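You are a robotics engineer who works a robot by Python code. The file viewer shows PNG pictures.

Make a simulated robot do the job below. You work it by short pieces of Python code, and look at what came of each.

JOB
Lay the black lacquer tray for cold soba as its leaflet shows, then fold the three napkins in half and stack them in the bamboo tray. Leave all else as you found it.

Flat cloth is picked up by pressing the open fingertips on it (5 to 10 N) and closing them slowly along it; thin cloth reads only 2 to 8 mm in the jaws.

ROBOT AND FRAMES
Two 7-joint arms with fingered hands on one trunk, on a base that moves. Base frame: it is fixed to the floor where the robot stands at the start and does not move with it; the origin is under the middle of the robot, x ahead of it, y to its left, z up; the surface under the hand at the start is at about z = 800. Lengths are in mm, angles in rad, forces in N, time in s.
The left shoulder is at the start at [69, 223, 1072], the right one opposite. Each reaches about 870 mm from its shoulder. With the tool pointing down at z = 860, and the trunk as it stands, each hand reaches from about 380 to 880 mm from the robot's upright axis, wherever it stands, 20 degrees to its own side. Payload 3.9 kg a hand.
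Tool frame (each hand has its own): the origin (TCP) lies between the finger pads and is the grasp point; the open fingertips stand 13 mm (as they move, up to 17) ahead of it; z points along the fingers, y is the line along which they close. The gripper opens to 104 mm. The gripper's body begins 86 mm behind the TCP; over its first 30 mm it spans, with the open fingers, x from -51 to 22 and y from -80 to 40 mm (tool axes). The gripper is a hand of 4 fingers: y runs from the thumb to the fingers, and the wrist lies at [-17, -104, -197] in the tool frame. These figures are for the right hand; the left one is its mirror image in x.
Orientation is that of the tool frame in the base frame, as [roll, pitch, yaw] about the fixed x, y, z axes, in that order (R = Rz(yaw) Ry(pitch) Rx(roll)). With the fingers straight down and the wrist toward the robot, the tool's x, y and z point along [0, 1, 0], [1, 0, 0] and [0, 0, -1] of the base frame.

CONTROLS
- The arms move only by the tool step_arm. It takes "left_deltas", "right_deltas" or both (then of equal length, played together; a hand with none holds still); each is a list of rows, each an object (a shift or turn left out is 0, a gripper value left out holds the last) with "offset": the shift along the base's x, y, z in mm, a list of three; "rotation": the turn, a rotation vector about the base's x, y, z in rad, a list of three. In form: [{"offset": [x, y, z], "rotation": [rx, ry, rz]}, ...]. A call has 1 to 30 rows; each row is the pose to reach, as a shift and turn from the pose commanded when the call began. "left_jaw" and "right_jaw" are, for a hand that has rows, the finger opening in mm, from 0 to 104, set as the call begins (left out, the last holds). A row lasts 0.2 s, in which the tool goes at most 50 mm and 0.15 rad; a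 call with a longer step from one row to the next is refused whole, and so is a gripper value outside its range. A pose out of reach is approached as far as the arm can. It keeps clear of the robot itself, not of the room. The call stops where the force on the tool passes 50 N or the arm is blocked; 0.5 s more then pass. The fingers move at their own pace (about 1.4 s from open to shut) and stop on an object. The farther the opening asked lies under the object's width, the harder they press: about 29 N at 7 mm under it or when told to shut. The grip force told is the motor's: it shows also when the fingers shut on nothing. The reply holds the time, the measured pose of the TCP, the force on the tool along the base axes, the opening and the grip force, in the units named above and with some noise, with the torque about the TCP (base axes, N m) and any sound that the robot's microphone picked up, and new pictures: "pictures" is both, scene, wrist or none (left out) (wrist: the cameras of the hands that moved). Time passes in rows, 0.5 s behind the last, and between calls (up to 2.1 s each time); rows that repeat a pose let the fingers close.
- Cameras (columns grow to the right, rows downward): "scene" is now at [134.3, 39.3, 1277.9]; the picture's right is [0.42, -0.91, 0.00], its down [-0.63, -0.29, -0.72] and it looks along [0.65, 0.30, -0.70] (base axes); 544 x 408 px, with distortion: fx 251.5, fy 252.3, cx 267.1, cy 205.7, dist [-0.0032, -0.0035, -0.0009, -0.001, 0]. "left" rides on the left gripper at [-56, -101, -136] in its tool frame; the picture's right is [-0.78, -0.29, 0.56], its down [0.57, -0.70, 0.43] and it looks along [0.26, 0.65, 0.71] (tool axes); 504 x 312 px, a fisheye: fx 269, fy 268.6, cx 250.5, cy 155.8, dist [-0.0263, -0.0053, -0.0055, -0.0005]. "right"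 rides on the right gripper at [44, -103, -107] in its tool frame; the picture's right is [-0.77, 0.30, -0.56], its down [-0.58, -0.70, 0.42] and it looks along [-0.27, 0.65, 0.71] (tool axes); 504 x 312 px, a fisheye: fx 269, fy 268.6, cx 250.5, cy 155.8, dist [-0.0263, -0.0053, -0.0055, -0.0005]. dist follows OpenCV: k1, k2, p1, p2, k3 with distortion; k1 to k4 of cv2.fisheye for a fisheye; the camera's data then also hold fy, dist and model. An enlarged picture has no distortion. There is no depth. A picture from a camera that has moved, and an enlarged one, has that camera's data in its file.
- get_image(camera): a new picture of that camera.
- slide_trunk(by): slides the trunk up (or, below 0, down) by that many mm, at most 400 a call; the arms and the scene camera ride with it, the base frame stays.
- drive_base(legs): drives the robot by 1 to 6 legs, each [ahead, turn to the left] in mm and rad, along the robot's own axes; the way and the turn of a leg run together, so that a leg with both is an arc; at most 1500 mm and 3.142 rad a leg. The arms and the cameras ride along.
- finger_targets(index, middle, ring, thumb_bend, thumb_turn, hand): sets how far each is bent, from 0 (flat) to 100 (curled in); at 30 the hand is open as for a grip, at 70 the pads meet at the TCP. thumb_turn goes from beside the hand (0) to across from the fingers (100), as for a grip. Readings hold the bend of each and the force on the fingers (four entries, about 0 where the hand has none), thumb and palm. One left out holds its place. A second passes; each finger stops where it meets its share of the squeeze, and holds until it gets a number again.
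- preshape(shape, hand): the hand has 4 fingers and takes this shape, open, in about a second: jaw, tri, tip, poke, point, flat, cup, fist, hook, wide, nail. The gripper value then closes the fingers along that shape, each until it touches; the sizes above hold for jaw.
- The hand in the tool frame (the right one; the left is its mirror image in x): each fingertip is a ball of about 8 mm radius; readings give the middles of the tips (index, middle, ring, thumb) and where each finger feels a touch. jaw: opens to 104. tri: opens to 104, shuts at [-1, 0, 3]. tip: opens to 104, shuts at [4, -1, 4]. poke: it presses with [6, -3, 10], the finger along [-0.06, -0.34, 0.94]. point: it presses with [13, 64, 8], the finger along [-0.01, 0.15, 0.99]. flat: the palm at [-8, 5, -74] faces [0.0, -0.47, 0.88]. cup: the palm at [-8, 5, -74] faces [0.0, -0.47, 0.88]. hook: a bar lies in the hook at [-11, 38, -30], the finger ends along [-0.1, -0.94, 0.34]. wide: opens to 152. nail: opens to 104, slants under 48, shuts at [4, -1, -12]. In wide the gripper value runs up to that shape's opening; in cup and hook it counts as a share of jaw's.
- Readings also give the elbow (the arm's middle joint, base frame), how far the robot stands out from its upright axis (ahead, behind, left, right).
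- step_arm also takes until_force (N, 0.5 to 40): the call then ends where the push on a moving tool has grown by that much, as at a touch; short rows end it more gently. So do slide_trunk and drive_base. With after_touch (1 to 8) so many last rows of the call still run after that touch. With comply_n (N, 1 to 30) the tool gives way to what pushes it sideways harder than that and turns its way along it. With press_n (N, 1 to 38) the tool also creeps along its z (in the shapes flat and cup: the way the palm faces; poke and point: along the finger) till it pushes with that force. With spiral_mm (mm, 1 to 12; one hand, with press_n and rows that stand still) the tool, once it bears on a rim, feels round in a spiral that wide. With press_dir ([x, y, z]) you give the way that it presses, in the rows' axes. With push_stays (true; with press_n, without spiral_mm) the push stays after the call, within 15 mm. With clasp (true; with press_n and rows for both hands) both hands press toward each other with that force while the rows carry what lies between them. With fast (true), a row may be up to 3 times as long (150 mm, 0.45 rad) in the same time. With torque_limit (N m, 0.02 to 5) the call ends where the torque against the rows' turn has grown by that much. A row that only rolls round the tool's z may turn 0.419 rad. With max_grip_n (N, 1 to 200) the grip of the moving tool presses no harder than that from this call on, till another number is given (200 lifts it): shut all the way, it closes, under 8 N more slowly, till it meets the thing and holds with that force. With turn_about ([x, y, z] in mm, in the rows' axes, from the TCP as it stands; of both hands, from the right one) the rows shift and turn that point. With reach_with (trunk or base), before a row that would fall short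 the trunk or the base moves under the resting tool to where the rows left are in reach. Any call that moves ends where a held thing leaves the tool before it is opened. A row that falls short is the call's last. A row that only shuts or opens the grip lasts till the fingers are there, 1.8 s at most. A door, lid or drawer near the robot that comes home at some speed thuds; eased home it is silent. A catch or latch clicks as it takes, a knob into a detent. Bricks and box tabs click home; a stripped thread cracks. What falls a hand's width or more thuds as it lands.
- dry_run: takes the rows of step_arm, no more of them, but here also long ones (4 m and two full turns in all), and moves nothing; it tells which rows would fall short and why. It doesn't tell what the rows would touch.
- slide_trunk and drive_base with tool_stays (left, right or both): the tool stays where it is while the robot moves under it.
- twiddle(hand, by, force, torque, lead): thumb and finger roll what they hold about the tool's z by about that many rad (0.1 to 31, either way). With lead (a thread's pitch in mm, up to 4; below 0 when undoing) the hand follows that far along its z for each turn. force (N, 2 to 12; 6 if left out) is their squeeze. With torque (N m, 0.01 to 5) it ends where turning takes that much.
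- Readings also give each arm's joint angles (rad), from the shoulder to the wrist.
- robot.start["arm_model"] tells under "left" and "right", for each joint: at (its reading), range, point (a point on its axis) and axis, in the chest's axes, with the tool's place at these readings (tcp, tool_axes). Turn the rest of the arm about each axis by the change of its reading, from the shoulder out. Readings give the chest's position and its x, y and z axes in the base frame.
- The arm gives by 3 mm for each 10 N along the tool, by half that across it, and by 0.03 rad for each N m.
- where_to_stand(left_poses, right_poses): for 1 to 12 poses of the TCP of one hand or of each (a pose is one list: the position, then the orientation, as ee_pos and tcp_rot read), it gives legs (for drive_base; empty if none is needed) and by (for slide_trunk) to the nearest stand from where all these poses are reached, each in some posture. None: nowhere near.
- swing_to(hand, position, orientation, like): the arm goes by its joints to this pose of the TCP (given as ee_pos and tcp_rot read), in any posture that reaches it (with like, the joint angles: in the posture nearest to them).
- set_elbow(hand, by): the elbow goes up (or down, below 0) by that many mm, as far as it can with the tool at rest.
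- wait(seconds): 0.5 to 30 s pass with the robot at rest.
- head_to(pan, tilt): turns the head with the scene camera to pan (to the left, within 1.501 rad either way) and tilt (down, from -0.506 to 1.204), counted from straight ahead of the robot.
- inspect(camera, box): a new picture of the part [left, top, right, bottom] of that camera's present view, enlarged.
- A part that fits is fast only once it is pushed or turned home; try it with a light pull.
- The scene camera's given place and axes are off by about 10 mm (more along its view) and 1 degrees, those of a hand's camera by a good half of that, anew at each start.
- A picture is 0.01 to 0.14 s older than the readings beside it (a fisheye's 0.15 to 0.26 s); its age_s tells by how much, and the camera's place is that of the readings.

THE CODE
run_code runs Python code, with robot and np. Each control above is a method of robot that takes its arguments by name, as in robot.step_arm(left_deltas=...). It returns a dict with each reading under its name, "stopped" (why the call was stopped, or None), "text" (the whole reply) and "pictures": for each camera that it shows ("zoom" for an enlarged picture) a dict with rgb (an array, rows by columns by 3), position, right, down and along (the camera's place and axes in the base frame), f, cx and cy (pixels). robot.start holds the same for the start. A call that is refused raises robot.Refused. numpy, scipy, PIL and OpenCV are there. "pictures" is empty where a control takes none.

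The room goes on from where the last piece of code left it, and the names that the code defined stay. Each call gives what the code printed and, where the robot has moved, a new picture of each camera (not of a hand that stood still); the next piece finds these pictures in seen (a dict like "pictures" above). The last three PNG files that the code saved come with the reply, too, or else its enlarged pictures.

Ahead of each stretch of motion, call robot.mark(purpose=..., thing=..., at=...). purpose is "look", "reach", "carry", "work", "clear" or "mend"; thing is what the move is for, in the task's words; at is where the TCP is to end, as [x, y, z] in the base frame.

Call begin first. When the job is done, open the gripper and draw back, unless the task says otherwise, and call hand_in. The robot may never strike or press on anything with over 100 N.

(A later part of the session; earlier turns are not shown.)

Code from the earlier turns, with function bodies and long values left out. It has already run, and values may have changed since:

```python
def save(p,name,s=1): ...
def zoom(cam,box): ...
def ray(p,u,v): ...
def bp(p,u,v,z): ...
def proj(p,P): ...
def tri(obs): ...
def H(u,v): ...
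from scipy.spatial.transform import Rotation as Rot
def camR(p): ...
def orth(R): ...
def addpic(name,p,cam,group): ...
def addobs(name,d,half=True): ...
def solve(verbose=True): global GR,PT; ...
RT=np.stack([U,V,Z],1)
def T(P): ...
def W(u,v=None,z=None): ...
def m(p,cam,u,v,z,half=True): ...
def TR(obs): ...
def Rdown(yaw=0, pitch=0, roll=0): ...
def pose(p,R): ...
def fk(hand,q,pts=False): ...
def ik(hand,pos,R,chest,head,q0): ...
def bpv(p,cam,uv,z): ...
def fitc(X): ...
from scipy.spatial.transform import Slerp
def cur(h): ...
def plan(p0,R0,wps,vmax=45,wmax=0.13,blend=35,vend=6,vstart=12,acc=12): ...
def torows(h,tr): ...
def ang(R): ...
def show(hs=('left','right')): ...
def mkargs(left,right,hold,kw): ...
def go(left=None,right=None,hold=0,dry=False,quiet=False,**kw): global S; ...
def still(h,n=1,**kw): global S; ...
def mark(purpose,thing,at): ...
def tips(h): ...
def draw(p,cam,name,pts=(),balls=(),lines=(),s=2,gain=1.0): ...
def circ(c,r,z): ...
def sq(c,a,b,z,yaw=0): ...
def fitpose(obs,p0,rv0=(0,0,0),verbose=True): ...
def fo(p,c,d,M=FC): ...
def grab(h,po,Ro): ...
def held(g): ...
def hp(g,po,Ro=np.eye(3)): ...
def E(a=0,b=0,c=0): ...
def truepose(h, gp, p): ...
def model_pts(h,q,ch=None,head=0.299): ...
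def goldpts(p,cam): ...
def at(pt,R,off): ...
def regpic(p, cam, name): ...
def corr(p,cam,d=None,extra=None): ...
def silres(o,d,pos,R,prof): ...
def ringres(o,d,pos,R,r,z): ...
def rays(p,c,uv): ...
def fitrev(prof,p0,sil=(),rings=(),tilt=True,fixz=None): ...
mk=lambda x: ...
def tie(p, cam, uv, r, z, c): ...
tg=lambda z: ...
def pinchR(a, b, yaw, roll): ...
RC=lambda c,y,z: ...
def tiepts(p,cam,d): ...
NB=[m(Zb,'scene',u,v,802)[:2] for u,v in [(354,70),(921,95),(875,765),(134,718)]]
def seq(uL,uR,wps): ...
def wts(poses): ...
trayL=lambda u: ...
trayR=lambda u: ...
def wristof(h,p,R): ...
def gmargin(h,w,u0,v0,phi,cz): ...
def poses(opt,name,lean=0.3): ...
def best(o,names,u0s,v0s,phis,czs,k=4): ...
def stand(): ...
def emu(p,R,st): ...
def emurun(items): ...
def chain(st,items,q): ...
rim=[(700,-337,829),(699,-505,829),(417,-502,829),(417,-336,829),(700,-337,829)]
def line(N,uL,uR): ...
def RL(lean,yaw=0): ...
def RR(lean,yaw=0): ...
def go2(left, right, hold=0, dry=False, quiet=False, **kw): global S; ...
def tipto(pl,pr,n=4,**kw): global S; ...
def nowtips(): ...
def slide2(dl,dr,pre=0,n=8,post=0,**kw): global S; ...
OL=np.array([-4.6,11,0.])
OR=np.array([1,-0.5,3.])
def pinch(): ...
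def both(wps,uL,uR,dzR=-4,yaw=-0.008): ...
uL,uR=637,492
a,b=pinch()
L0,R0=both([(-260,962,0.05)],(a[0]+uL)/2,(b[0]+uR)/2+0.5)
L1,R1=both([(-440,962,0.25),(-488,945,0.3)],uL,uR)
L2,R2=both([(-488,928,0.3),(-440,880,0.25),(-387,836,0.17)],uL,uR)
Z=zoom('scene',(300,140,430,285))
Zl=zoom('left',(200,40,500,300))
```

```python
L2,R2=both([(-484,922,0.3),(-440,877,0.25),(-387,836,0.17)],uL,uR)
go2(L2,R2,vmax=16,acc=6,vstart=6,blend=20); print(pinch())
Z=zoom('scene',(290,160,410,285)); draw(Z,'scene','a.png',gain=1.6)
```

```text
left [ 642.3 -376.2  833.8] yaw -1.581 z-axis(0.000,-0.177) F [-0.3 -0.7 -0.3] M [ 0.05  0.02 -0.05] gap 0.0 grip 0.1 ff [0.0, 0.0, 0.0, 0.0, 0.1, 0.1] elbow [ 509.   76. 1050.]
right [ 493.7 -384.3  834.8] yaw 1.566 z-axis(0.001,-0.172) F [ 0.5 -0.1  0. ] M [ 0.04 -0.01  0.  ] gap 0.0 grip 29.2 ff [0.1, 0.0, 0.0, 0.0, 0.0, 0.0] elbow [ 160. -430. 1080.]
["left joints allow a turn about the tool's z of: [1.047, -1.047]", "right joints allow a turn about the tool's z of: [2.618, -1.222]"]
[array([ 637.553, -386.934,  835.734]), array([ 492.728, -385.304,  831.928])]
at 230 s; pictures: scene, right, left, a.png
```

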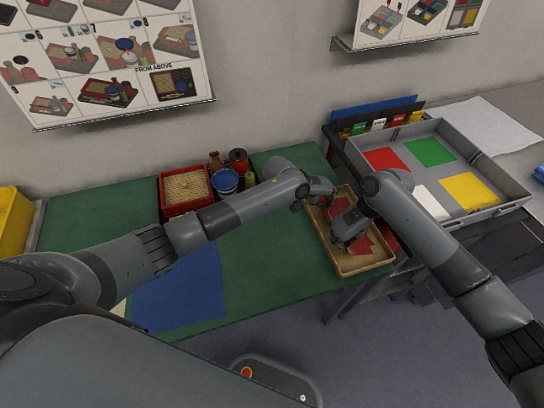

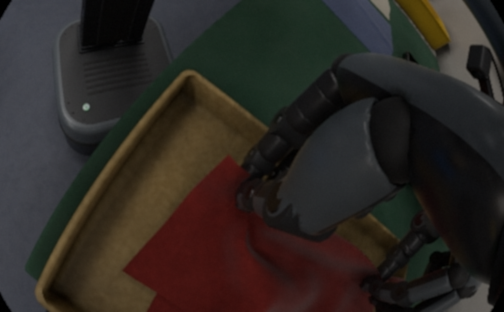

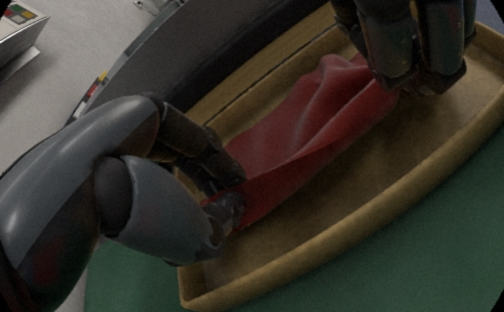

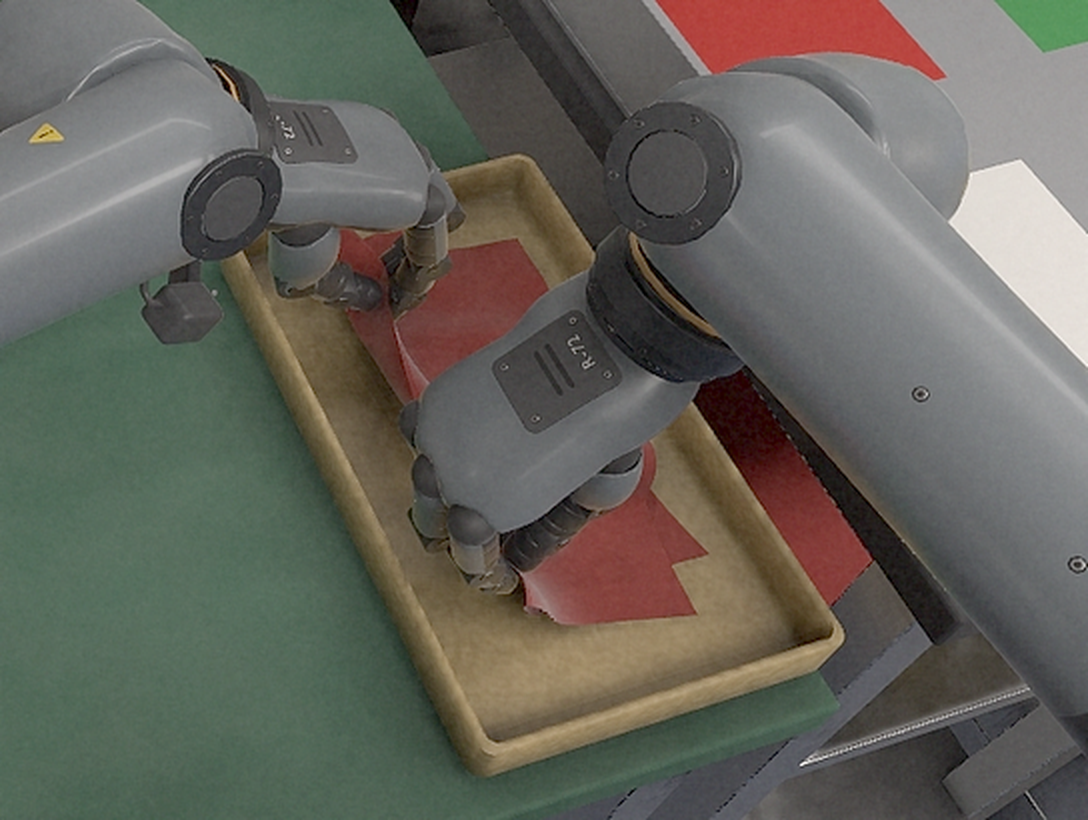

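```python
print([m(Z,'scene',u,v,806)[:2].tolist() for u,v in [(696,613),(709,553),(518,238)]])
a,b=cur('left')[0],cur('right')[0]
mark('clear','red napkin',a+[0,60,90])
slide2((0,7,0),(0,7,0),n=3,post=2,left_jaw=26,right_jaw=26)
a,b=cur('left')[0],cur('right')[0]
go2([(a+[0,18,22],None),(a+[0,70,85],RL(0.1))],[(b+[0,18,22],None),(b+[-15,90,85],RR(0.1))],vmax=30,vstart=6,acc=8)
Z=zoom('scene',(290,160,410,285)); draw(Z,'scene','a.png',gain=1.6)
```

```text
[[454.9, -462.3], [478.9, -483.7], [666.8, -488.0]]
left [ 642.2 -370.2  833.9] yaw -1.581 z-axis(0.000,-0.176) F [ 0.3 -0.9 -0.5] M [ 0.06  0.03 -0.05] gap 26.0 grip 0.1 ff [0.0, 0.1, 0.0, 0.1, 0.0, 0.0] elbow [ 508.   81. 1049.]
right [ 493.3 -378.3  834.9] yaw 1.566 z-axis(0.001,-0.172) F [ 0.3 -0.2  0. ] M [0.03 0.03 0.02] gap 26.7 grip 0.0 ff [0.1, 0.0, 0.0, 0.1, 0.0, 0.0] elbow [ 159. -429. 1079.]
["left joints allow a turn about the tool's z of: [1.047, -1.047]", "right joints allow a turn about the tool's z of: [2.618, -1.222]"]
left [ 642.1 -299.5  919.4] yaw -1.571 z-axis(-0.002,-0.092) F [ 0.4 -0.7 -0.3] M [ 0.02  0.04 -0.05] gap 25.8 grip 0.1 ff [0.0, 0.0, 0.1, 0.0, 0.0, 0.0] elbow [ 523.  144. 1060.]
right [ 478.1 -287.2  920.4] yaw 1.567 z-axis(-0.001,-0.102) F [ 0.  -0.3  0. ] M [0.08 0.01 0.  ] gap 26.5 grip 0.1 ff [0.1, 0.0, 0.0, 0.1, 0.0, 0.0] elbow [ 151. -426. 1071.]
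["left joints allow a turn about the tool's z of: [2.967, -1.222]", "right joints allow a turn about the tool's z of: [2.793, -1.222]"]
at 234 s; pictures: scene, right, left, a.png
```

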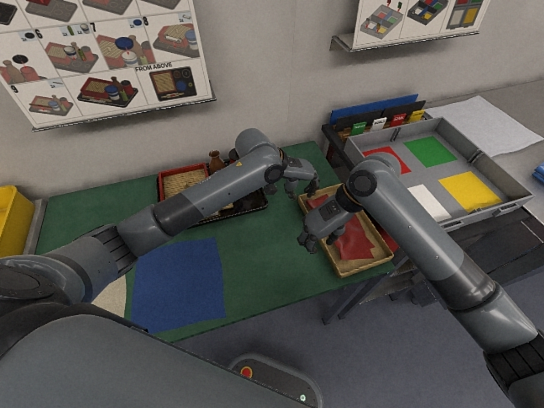

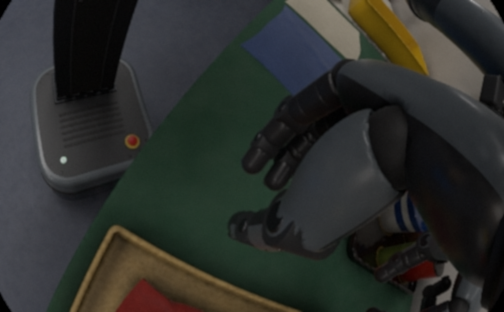

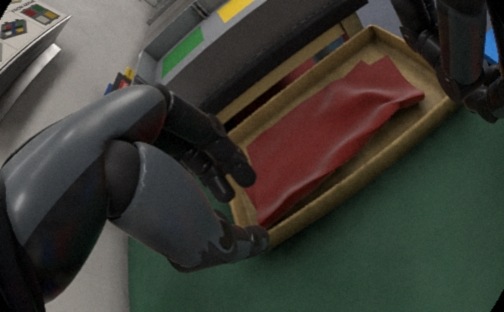

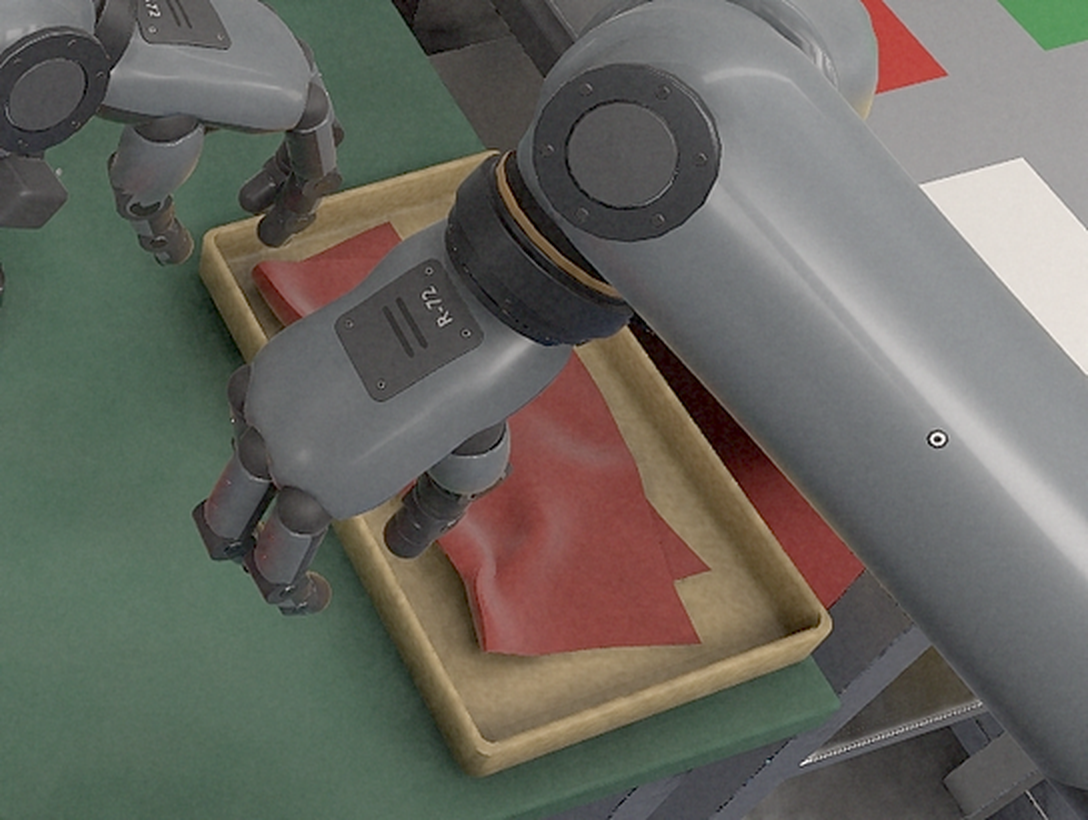

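```python
draw(Z,'scene','a.png',gain=1.6,lines=[rim])
Zl=zoom('left',(215,15,470,260)); draw(Zl,'left','b.png',gain=2.0,lines=[rim])
```

```text
at 234 s; pictures: a.png, b.png
```

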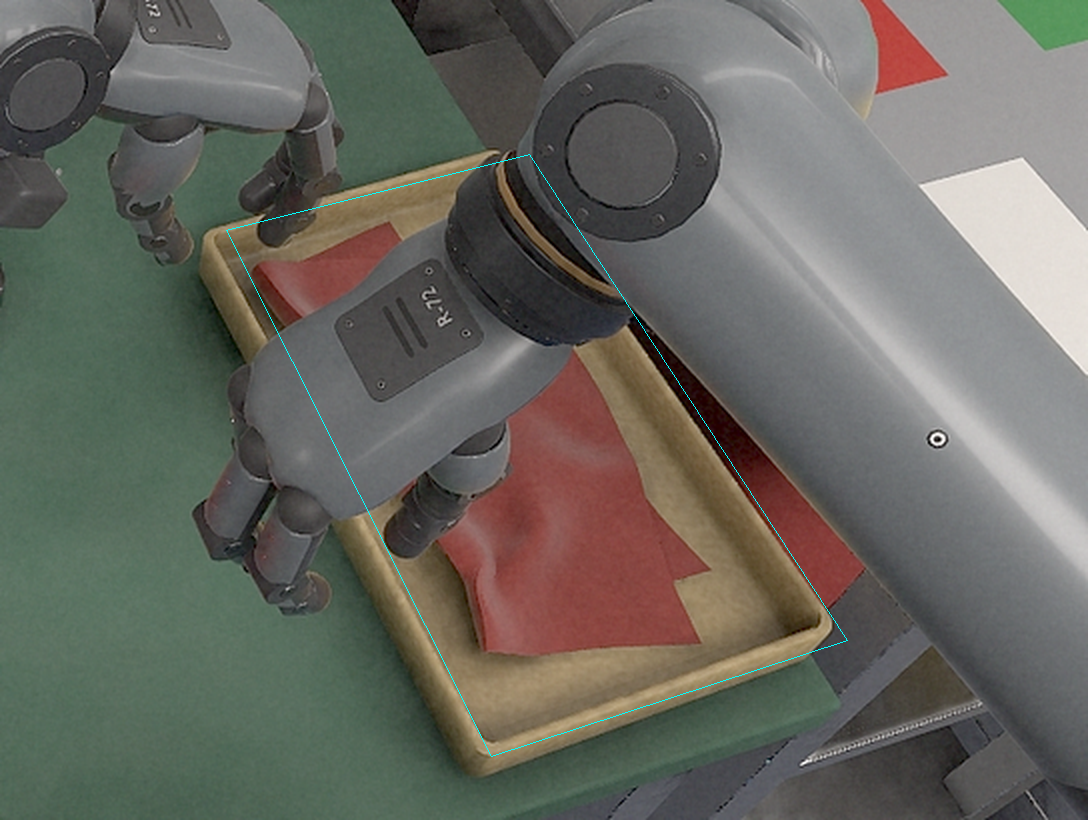

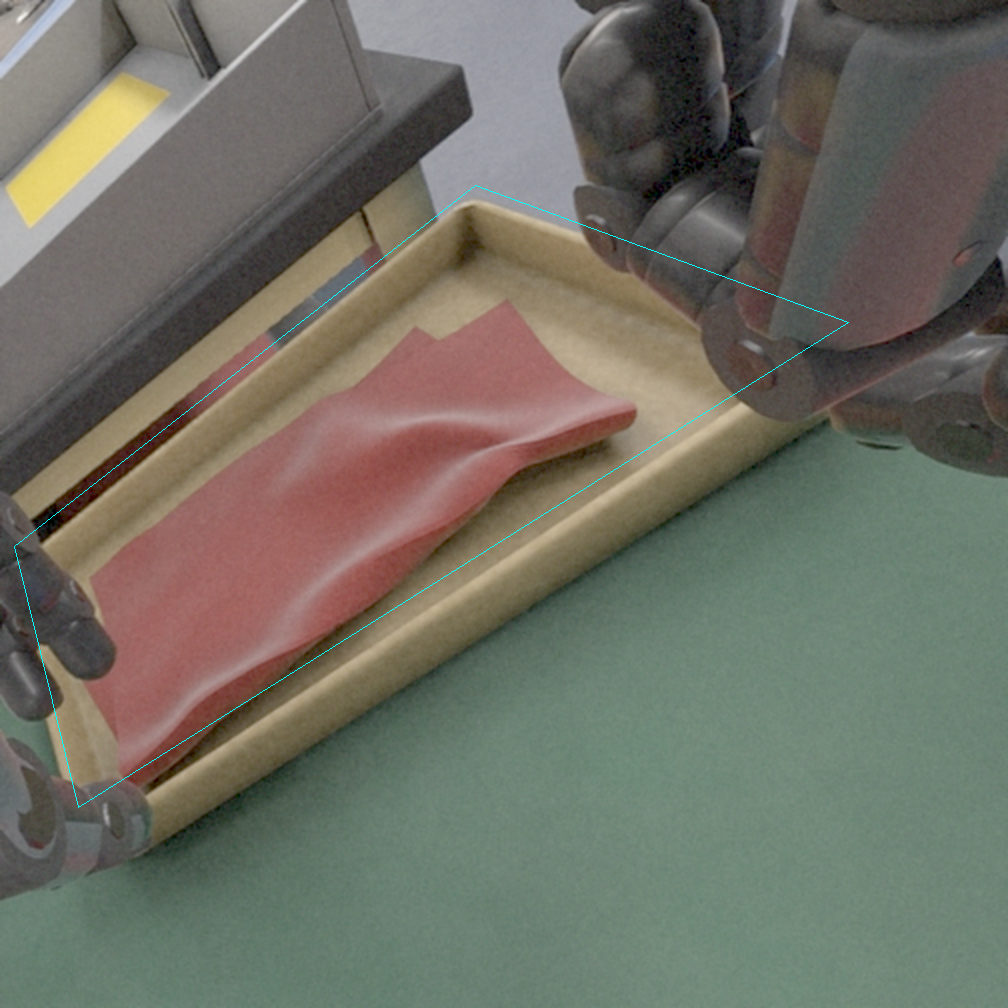

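```python
mark('mend','red napkin',(365,-450,990))
w=[((365,-450,990),Rdown(0.9,0))]
go(right=w,dry=True); go(right=w)
Z=zoom('scene',(290,170,405,285)); draw(Z,'scene','a.png',gain=1.6)
```

```text
9 rows; every row is in reach
right fingertips at the last pose, as now bent (base frame): [[480.0, -301.0, 986.0], [499.0, -308.0, 986.0], [507.0, -341.0, 1044.0], [473.0, -344.0, 987.0]]
right [ 364.8 -449.9  990.1] yaw 0.901 z-axis(0.003,0.000) F [-0.1 -0.3  0.2] M [0.03 0.   0.  ] gap 26.5 grip 0.1 ff [0.1, 0.1, 0.1, 0.1, 0.0, 0.1] elbow [ -12. -446. 1086.]
["right joints allow a turn about the tool's z of: [2.618, -2.793]"]
at 236 s; pictures: scene, right, a.png
```

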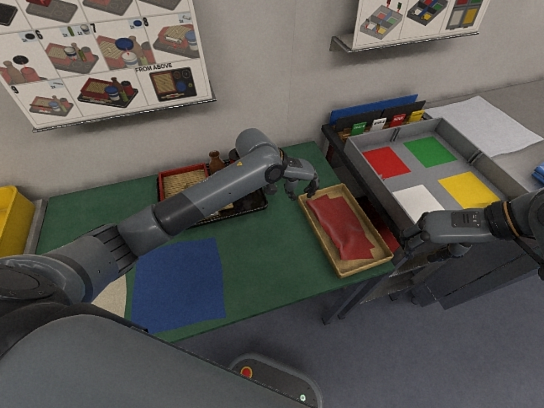

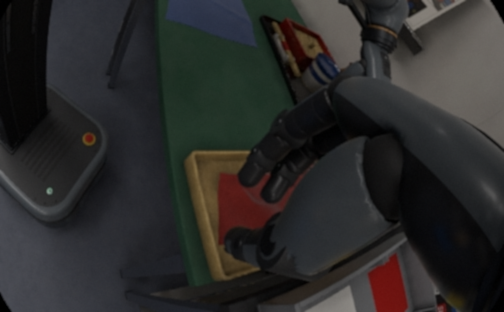

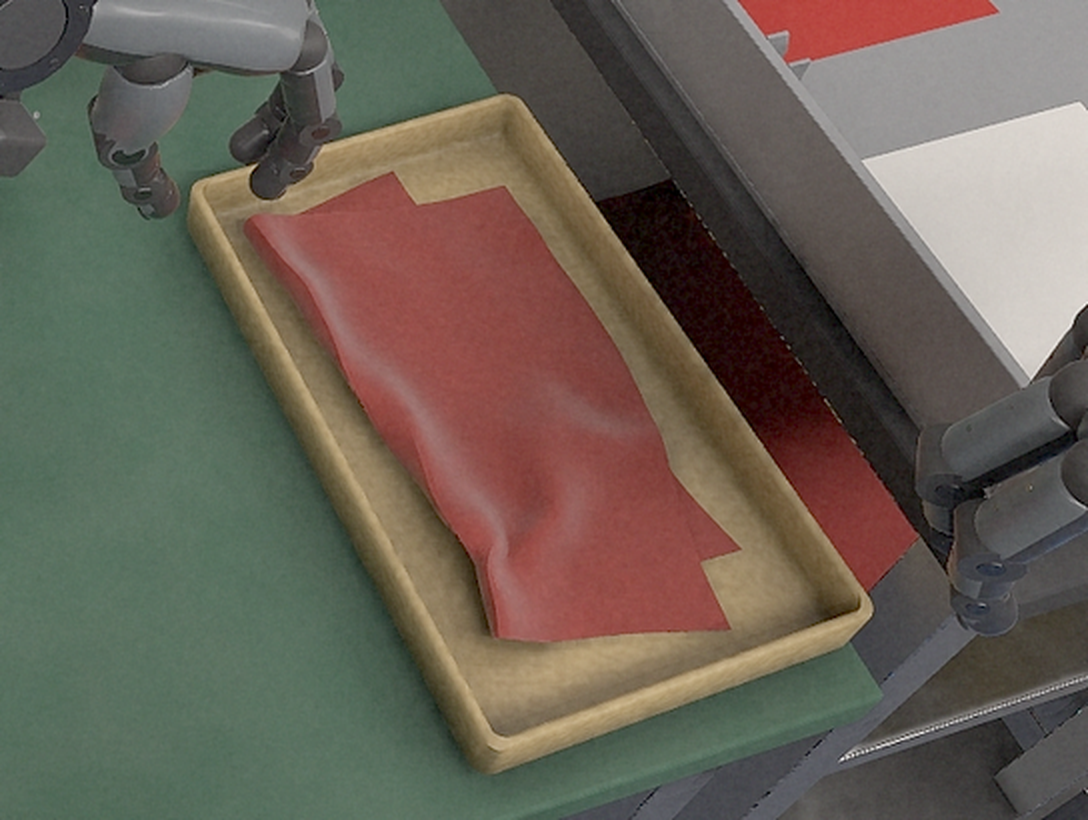

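```python
for n,(u,v,z) in dict(topfar=(505,186,807),botfar=(393,172,806),topnear=(731,628,806),botnear=(741,549,806),foldfar=(250,218,815),foldnear=(497,637,812),foldmid=(400,455,812)).items(): print(n,m(Z,'scene',u,v,z))
rim=[tuple(m(Z,'scene',u,v,829)) for u,v in [(188,184),(516,91),(877,610),(490,757)]]; rim=rim+[rim[0]]; print(np.array(rim).tolist())
mark('mend','red napkin',(650,-360,835))
S=robot.preshape(shape='tip',hand='left'); show(['left']); print(S['left_fingertips'],S['left_bend'])
```

```text
topfar [ 670.8 -474.9  807. ]
botfar [ 695.3 -428.6  806. ]
topnear [ 441.4 -455.9  806. ]
botnear [ 470.8 -478.7  806. ]
foldfar [ 684.6 -349.1  815. ]
foldnear [ 464.4 -362.3  812. ]
foldmid [ 551.  -361.7  812. ]
[[702.1, -323.9, 829.0], [707.0, -493.8, 829.0], [424.1, -501.0, 829.0], [416.8, -330.3, 829.0], [702.1, -323.9, 829.0]]
left [ 642.  -299.7  918.9] yaw -1.571 z-axis(-0.000,-0.096) F [ 0.  -0.5 -0.5] M [ 0.02  0.   -0.02] gap 101.9 grip 0.0 ff [0.0, 0.1, 0.1, 0.0, 0.0, 0.0] elbow [ 522.  144. 1060.]
[[-12.0, 56.0, 4.0], [11.0, -3.5, -43.3], [30.4, -7.3, -53.2], [0.4, -59.6, 2.1]] [32.0, 91.0, 95.0, 34.0, 98.0]
at 237 s; pictures: scene, left
```

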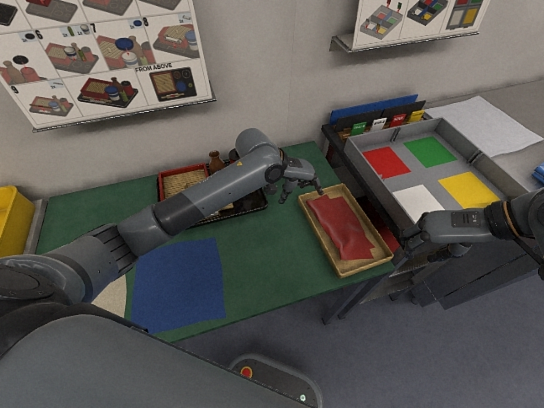

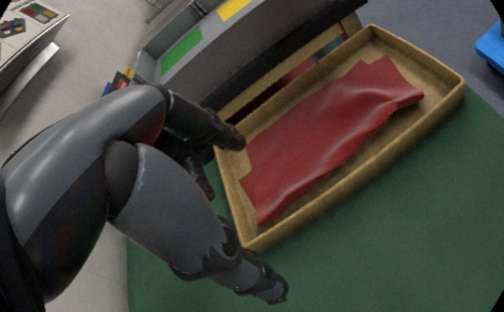

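```python
IT=np.array([-12,56.5,4.])
FP=Rdown(-np.pi/2,-0.35)
p0=np.array([685,-417,818.]); t0=at(p0,FP,IT); print(t0)
w=[(t0+[-5,10,40],FP),(t0,FP)]
go(left=w+[(at((678,-457,815),FP,IT),FP)],dry=True)
go(left=w,blend=20,vend=4); print(tips('left'))
Zl=zoom('left',(190,90,330,230)); draw(Zl,'left','b.png',gain=2.0)
```

```text
[ 697.    -365.297  841.131]
9 rows; left hand would fall short: row 9 (row 9: the arm is stretched; short by 8.0 mm and 0.0 rad; the last pose is in reach with the trunk moved by -50.0 mm; with reach_with the robot looks for a place from which the rows are in reach)
left fingertips at the last pose, as now bent (base frame): [[782.0, -238.0, 815.0], [792.0, -193.0, 879.0], [811.0, -188.0, 891.0], [762.0, -131.0, 857.0]]
left [ 696.  -364.9  841.1] yaw -1.568 z-axis(-0.004,0.345) F [ 0.6 -0.6 -0.1] M [ 0.08  0.08 -0.03] gap 101.7 grip 0.0 ff [0.0, 0.0, 0.0, 0.1, 0.0, 0.0] elbow [ 533.  -40. 1131.]
["left joints allow a turn about the tool's z of: [0.175, -1.571]"]
[[ 684.3 -413.7  819.5]
 [ 707.2 -377.3  885.8]
 [ 726.6 -376.3  893.5]
 [ 696.2 -308.2  860.1]]
at 239 s; pictures: scene, left, b.png
```

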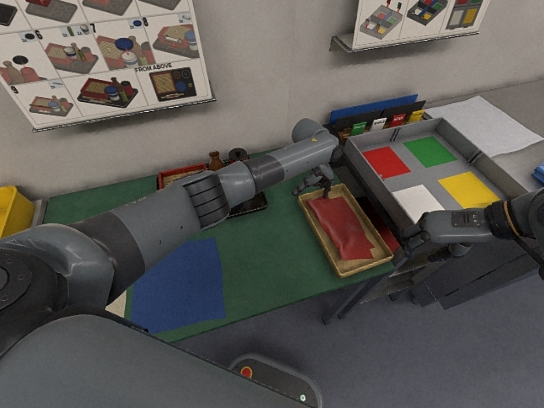

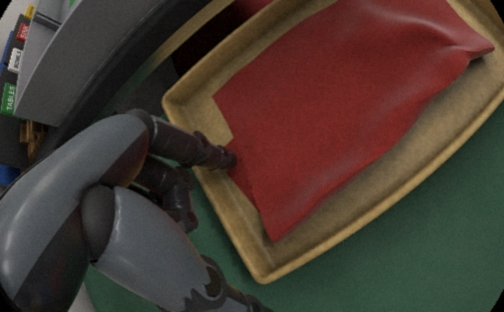

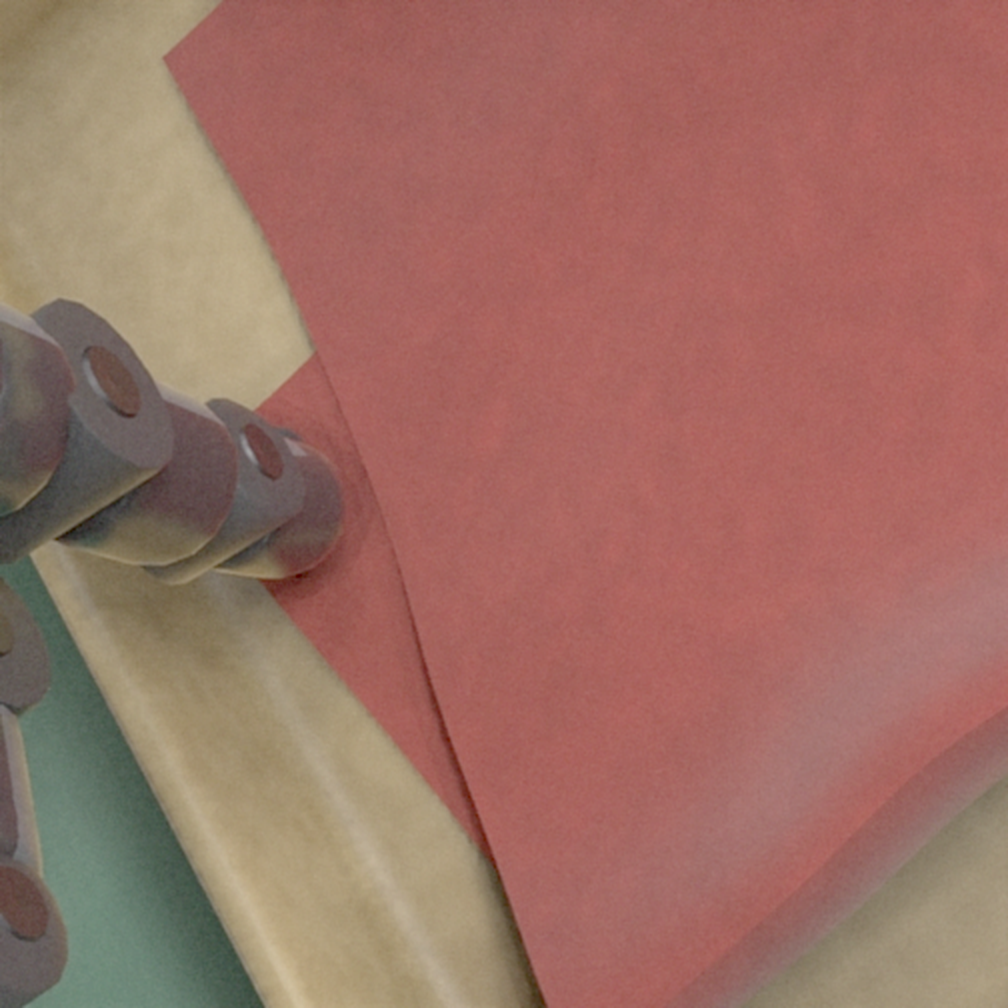

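```python
def stroke(h,off,d,R1=None,n=8,pre=0,post=0,**kw):
    global S
    p,R=cur(h); tip=p+RT.T@R@off; R1=R if R1 is None else R1
    sl=Slerp([0,1],Rot.from_matrix(np.array([R,R1])))
    s=[0]*pre+[0.5-0.5*np.cos(np.pi*(i+1)/n) for i in range(n)]+[1]*post
    tr=[(at(tip+np.array(d,float)*k,sl(k).as_matrix(),off),sl(k).as_matrix()) for k in s]
    if kw.pop('dry',False): print(robot.dry_run(**{h+'_deltas':torows(h,tr)})['text'].split('\n')[0]); return
    S=robot.step_arm(**{h+'_deltas':torows(h,tr)},**kw); show([h]); print(tips(h)[0])
stroke('left',IT,(-6,-43,0),Rdown(-np.pi/2,-0.26),dry=True)
still('left',5,press_n=2.5,press_dir=[0,0,-1]); print(tips('left')[0])
```

```text
every row is in reach
left [ 696.8 -365.8  838.1] yaw -1.569 z-axis(-0.003,0.339) F [0.3 0.1 3. ] M [-0.06  0.06 -0.03] gap 104.0 grip 0.1 ff [0.0, 0.1, 0.0, 0.1, 0.0, 0.0] elbow [ 531.  -43. 1131.]
["left joints allow a turn about the tool's z of: [0.175, -1.571]"]
[ 684.9 -422.4  815.3]
at 240 s; pictures: scene
```

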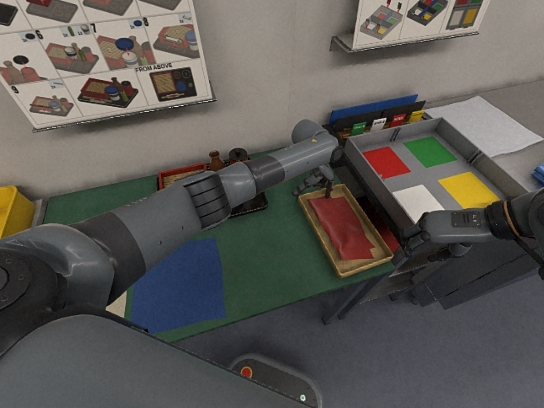

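```python
stroke('left',IT,(-6,-42,0),Rdown(-np.pi/2,-0.26),n=9,press_n=3,press_dir=[0,0,-1])
Z=zoom('scene',(290,170,405,285)); draw(Z,'scene','a.png',gain=1.6,lines=[rim])
Zl=zoom('left',(170,60,350,250)); draw(Zl,'left','b.png',gain=2.0)
```

```text
left [ 690.6 -405.8  834.1] yaw -1.576 z-axis(0.004,0.259) F [ 0.7 -0.9  2.1] M [-0.1   0.12 -0.03] gap 96.6 grip 0.1 ff [0.0, 0.1, 0.1, 0.1, 0.0, 0.0] elbow [ 510.  -82. 1151.]
["left joints allow a turn about the tool's z of: [0.0, -1.222]"]
[ 678.3 -455.8  816.5]
at 244 s; pictures: scene, left, a.png, b.png
```

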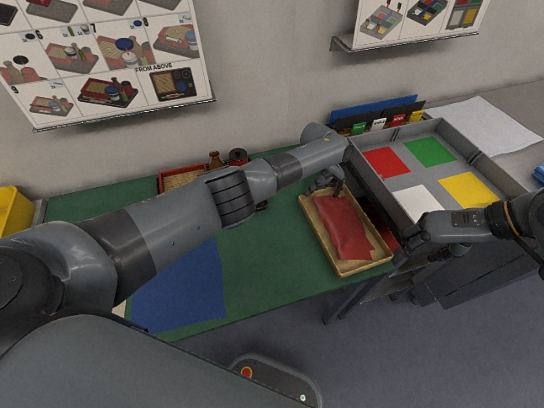

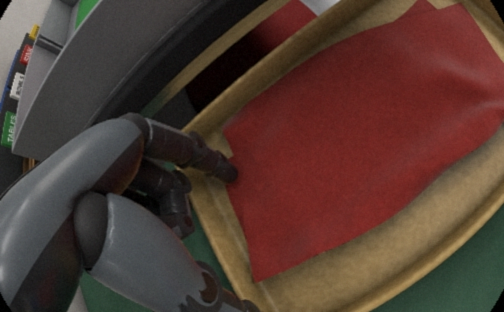

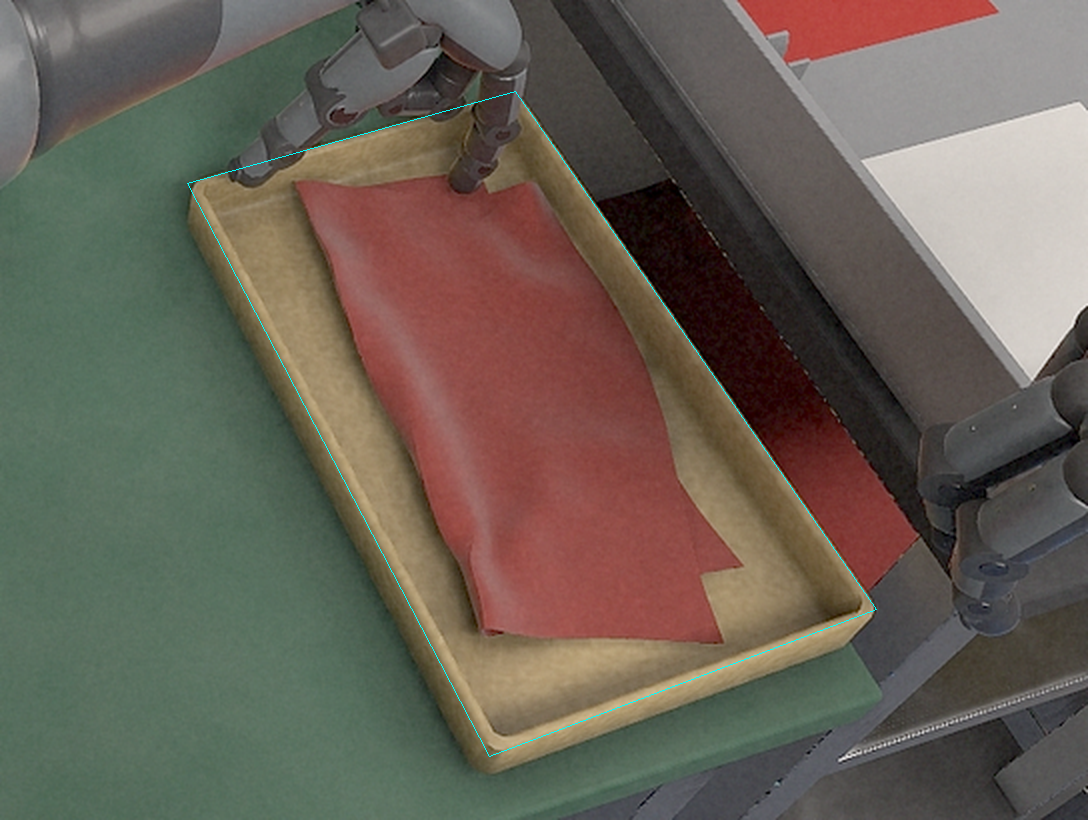

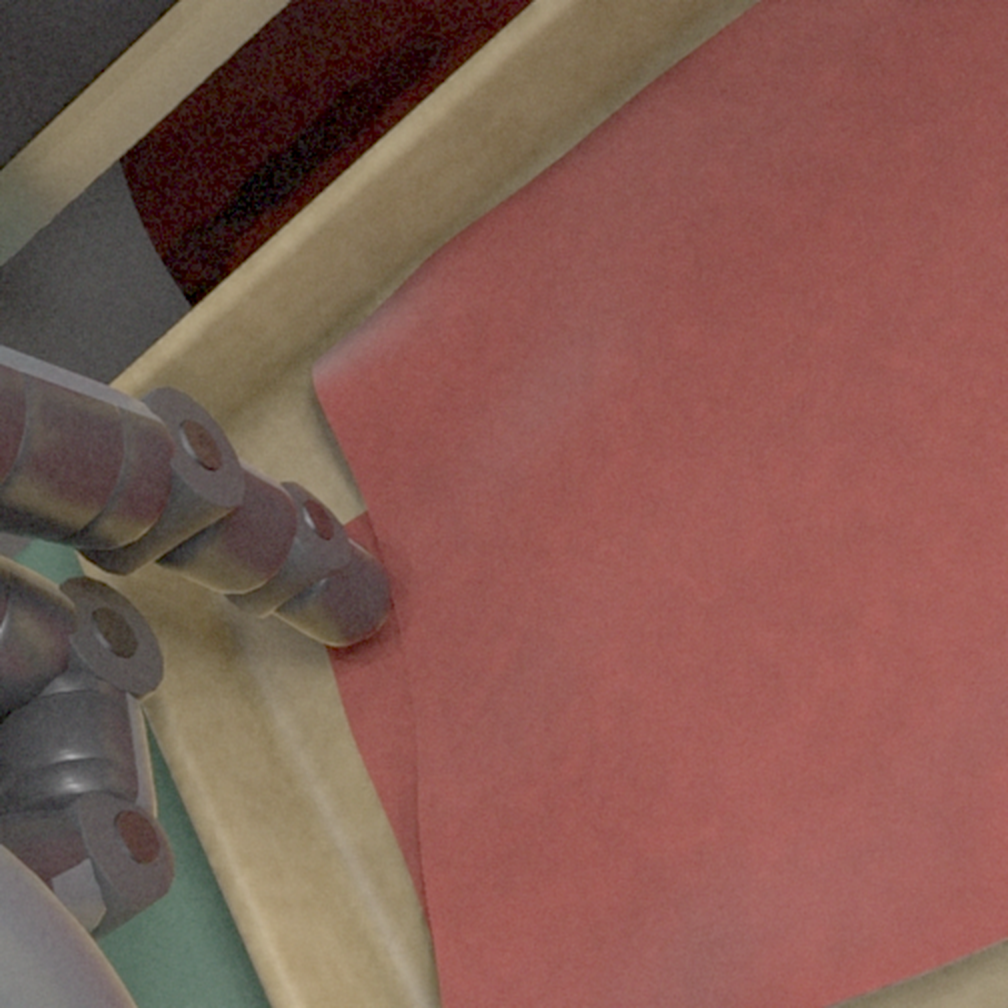

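```python
for n,(u,v,z) in dict(topfar=(530,181,809),topnear=(722,643,806),botnear=(743,567,806),foldfar=(298,182,812),foldnear=(485,631,812)).items(): print(n,m(Z,'scene',u,v,z))
print('botfar',m(Zl,'left',368,512,806),'topfar',m(Zl,'left',313,375,809))
FP=Rdown(-np.pi/2,-0.3)
t1=at((448,-434,819),FP,IT); a=cur('left')[0]
w=[(a+[-8,5,30],None),(t1+[30,0,32],FP),(t1,FP)]
go(left=w+[(at((462,-462,815),FP,IT),FP)],dry=True)
mark('mend','red napkin',at((462,-462,815),FP,IT))
go(left=w,blend=20,vend=4); print(tips('left'))
Zl=zoom('left',(170,60,350,250)); draw(Zl,'left','b.png',gain=2.0)
```

```text
topfar [ 668.5 -486.5  809. ]
topnear [ 436.8 -449.1  806. ]
botnear [ 463.3 -475.2  806. ]
foldfar [ 699.4 -380.3  812. ]
foldnear [ 468.1 -359.   812. ]
botfar [ 673.9 -459.5  806. ] topfar [ 670.1 -484.4  809. ]
10 rows; every row is in reach
left fingertips at the last pose, as now bent (base frame): [[575.0, -295.0, 815.0], [587.0, -258.0, 880.0], [605.0, -252.0, 888.0], [556.0, -197.0, 852.0]]
left [ 459.8 -381.2  838.7] yaw -1.565 z-axis(-0.002,0.296) F [ 0.7 -0.4 -0.3] M [ 0.05  0.08 -0.04] gap 99.6 grip 0.1 ff [0.1, 0.1, 0.1, 0.0, 0.1, 0.1] elbow [ 492.   11. 1057.]
["left joints allow a turn about the tool's z of: [1.222, -0.873]"]
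[[ 448.4 -435.7  818.8]
 [ 470.9 -391.2  884. ]
 [ 490.3 -389.8  891.7]
 [ 459.8 -323.6  854.7]]
at 246 s; pictures: scene, left, b.png
```

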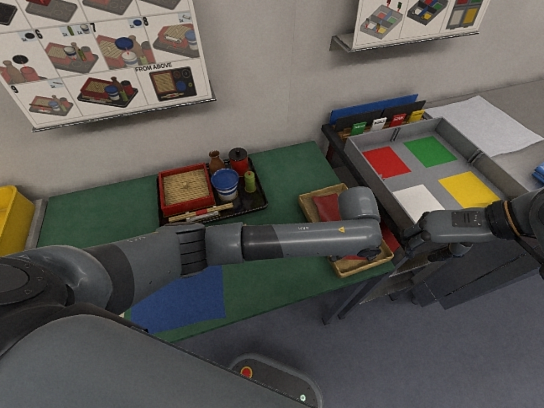

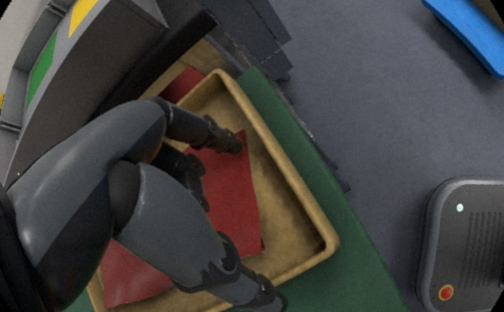

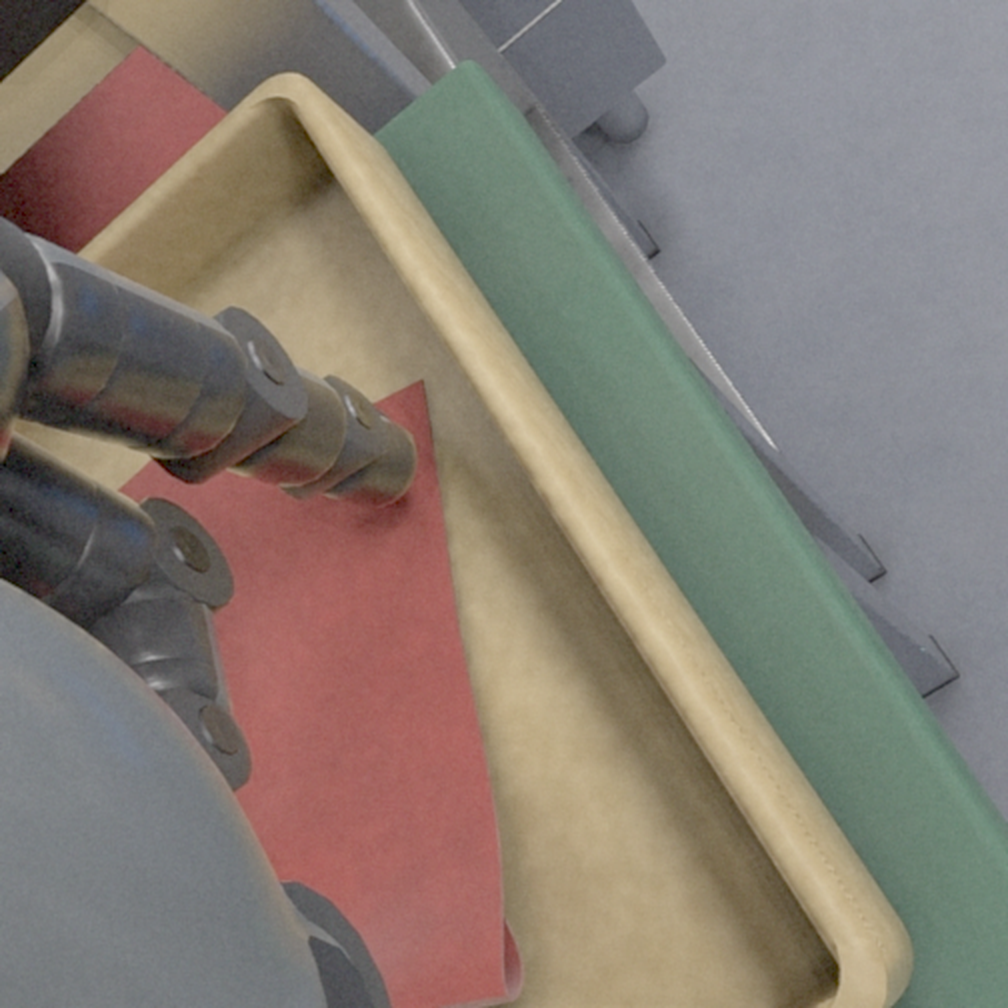

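```python
stroke('left',IT,(14,-31,0),n=8,pre=5,press_n=3,press_dir=[0,0,-1])
Zl=zoom('left',(130,60,330,280)); draw(Zl,'left','b.png',gain=2.0)
Zq=zoom('right',(170,130,330,300)); draw(Zq,'right','c.png',gain=2.0)
```

```text
left [ 474.1 -411.7  833.7] yaw -1.569 z-axis(-0.001,0.292) F [-0.1  0.1  3. ] M [-0.1   0.14 -0.07] gap 102.4 grip 0.0 ff [0.2, 0.1, 0.0, 0.0, 0.1, 0.0] elbow [ 488.  -19. 1070.]
["left joints allow a turn about the tool's z of: [0.873, -0.524]"]
[ 462.4 -466.2  814. ]
at 249 s; pictures: scene, left, b.png, c.png
```

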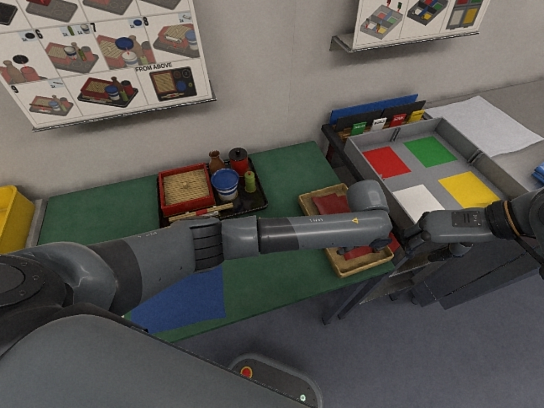

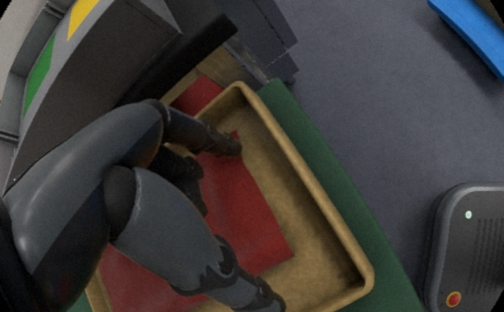

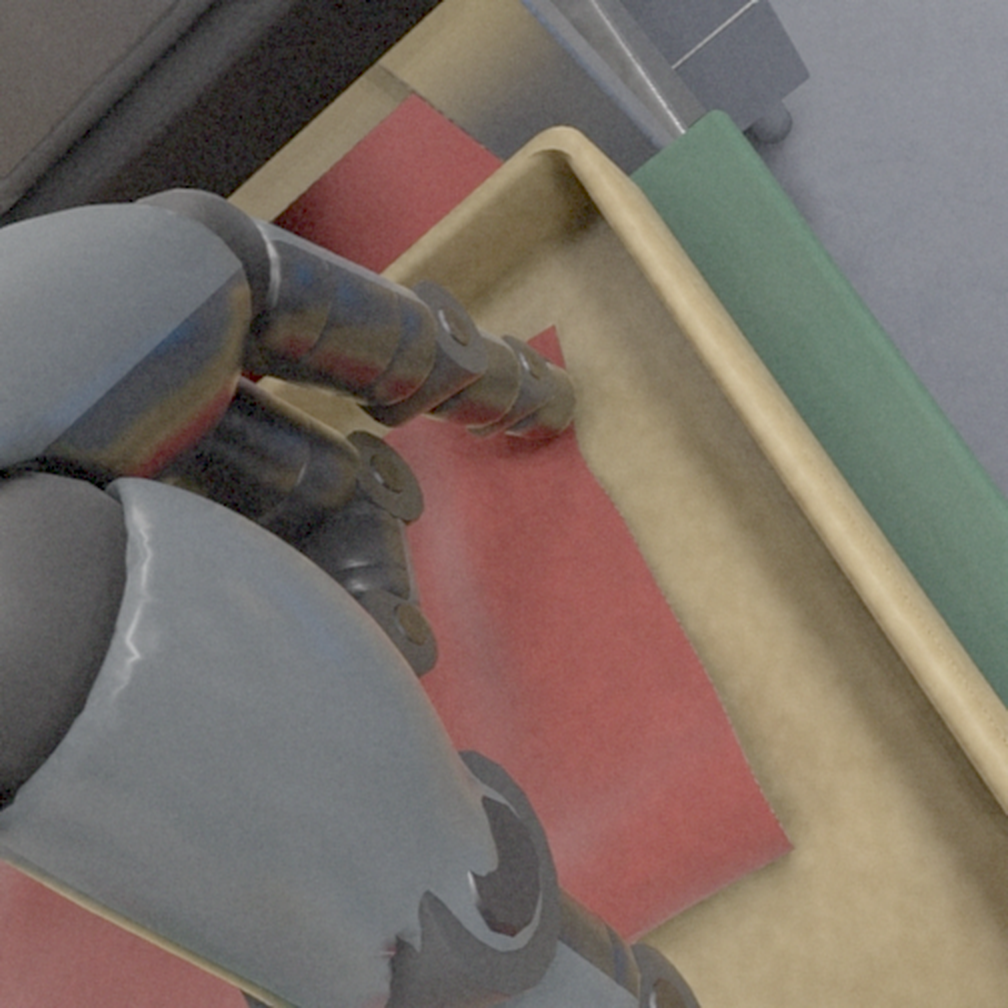

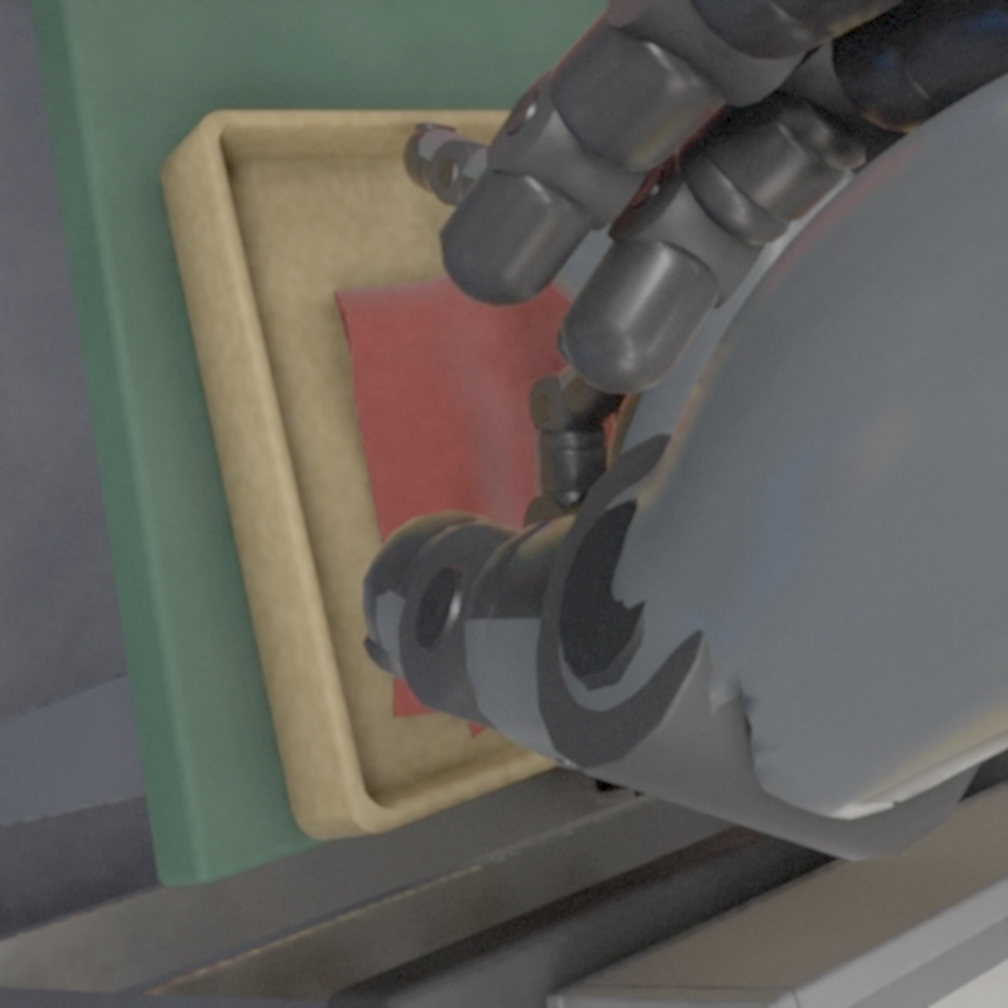

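```python
print('top',m(Zq,'right',394,717,807),m(Zl,'left',554,326,807),'bot',m(Zq,'right',471,737,806),'fold',m(Zq,'right',336,292,812))
a=cur('left')[0]
pL,pR,yw=line(NB,22,22); print(pL,pR,yw)
GL=Rdown(-np.pi/2+yw,0.005); GR=Rdown(np.pi/2+yw,0.005)
# tip shape: the pinch lies about 5 mm toward the index side of the TCP
tL=at((pL[0],pL[1],845),GL,(-5,0,0)); tR=at((pR[0],pR[1],841),GR,(5,0,0)); print(tL,tR)
Lw=[(a+[5,5,55],None),((590,-150,915),Rdown(-np.pi/2,-0.1)),(tL+[0,-25,35],GL),(tL,GL)]
Rw=[((375,-380,985),Rdown(1.05,0)),((420,-100,925),Rdown(1.45,0)),(tR+[0,-20,35],GR),(tR,GR)]
go2(Lw,Rw,dry=True)
```

```text
top [ 446.9 -480.2  807. ] [ 454.1 -477.5  807. ] bot [ 467.5 -489.4  806. ] fold [ 453.2 -375.2  812. ]
[635.302  81.717] [444.048  94.933] -0.06899513798627743
[640.29   81.372 845.   ] [449.036  94.589 841.   ]
17 rows ['every row is in reach']
at 249 s; pictures: scene
```

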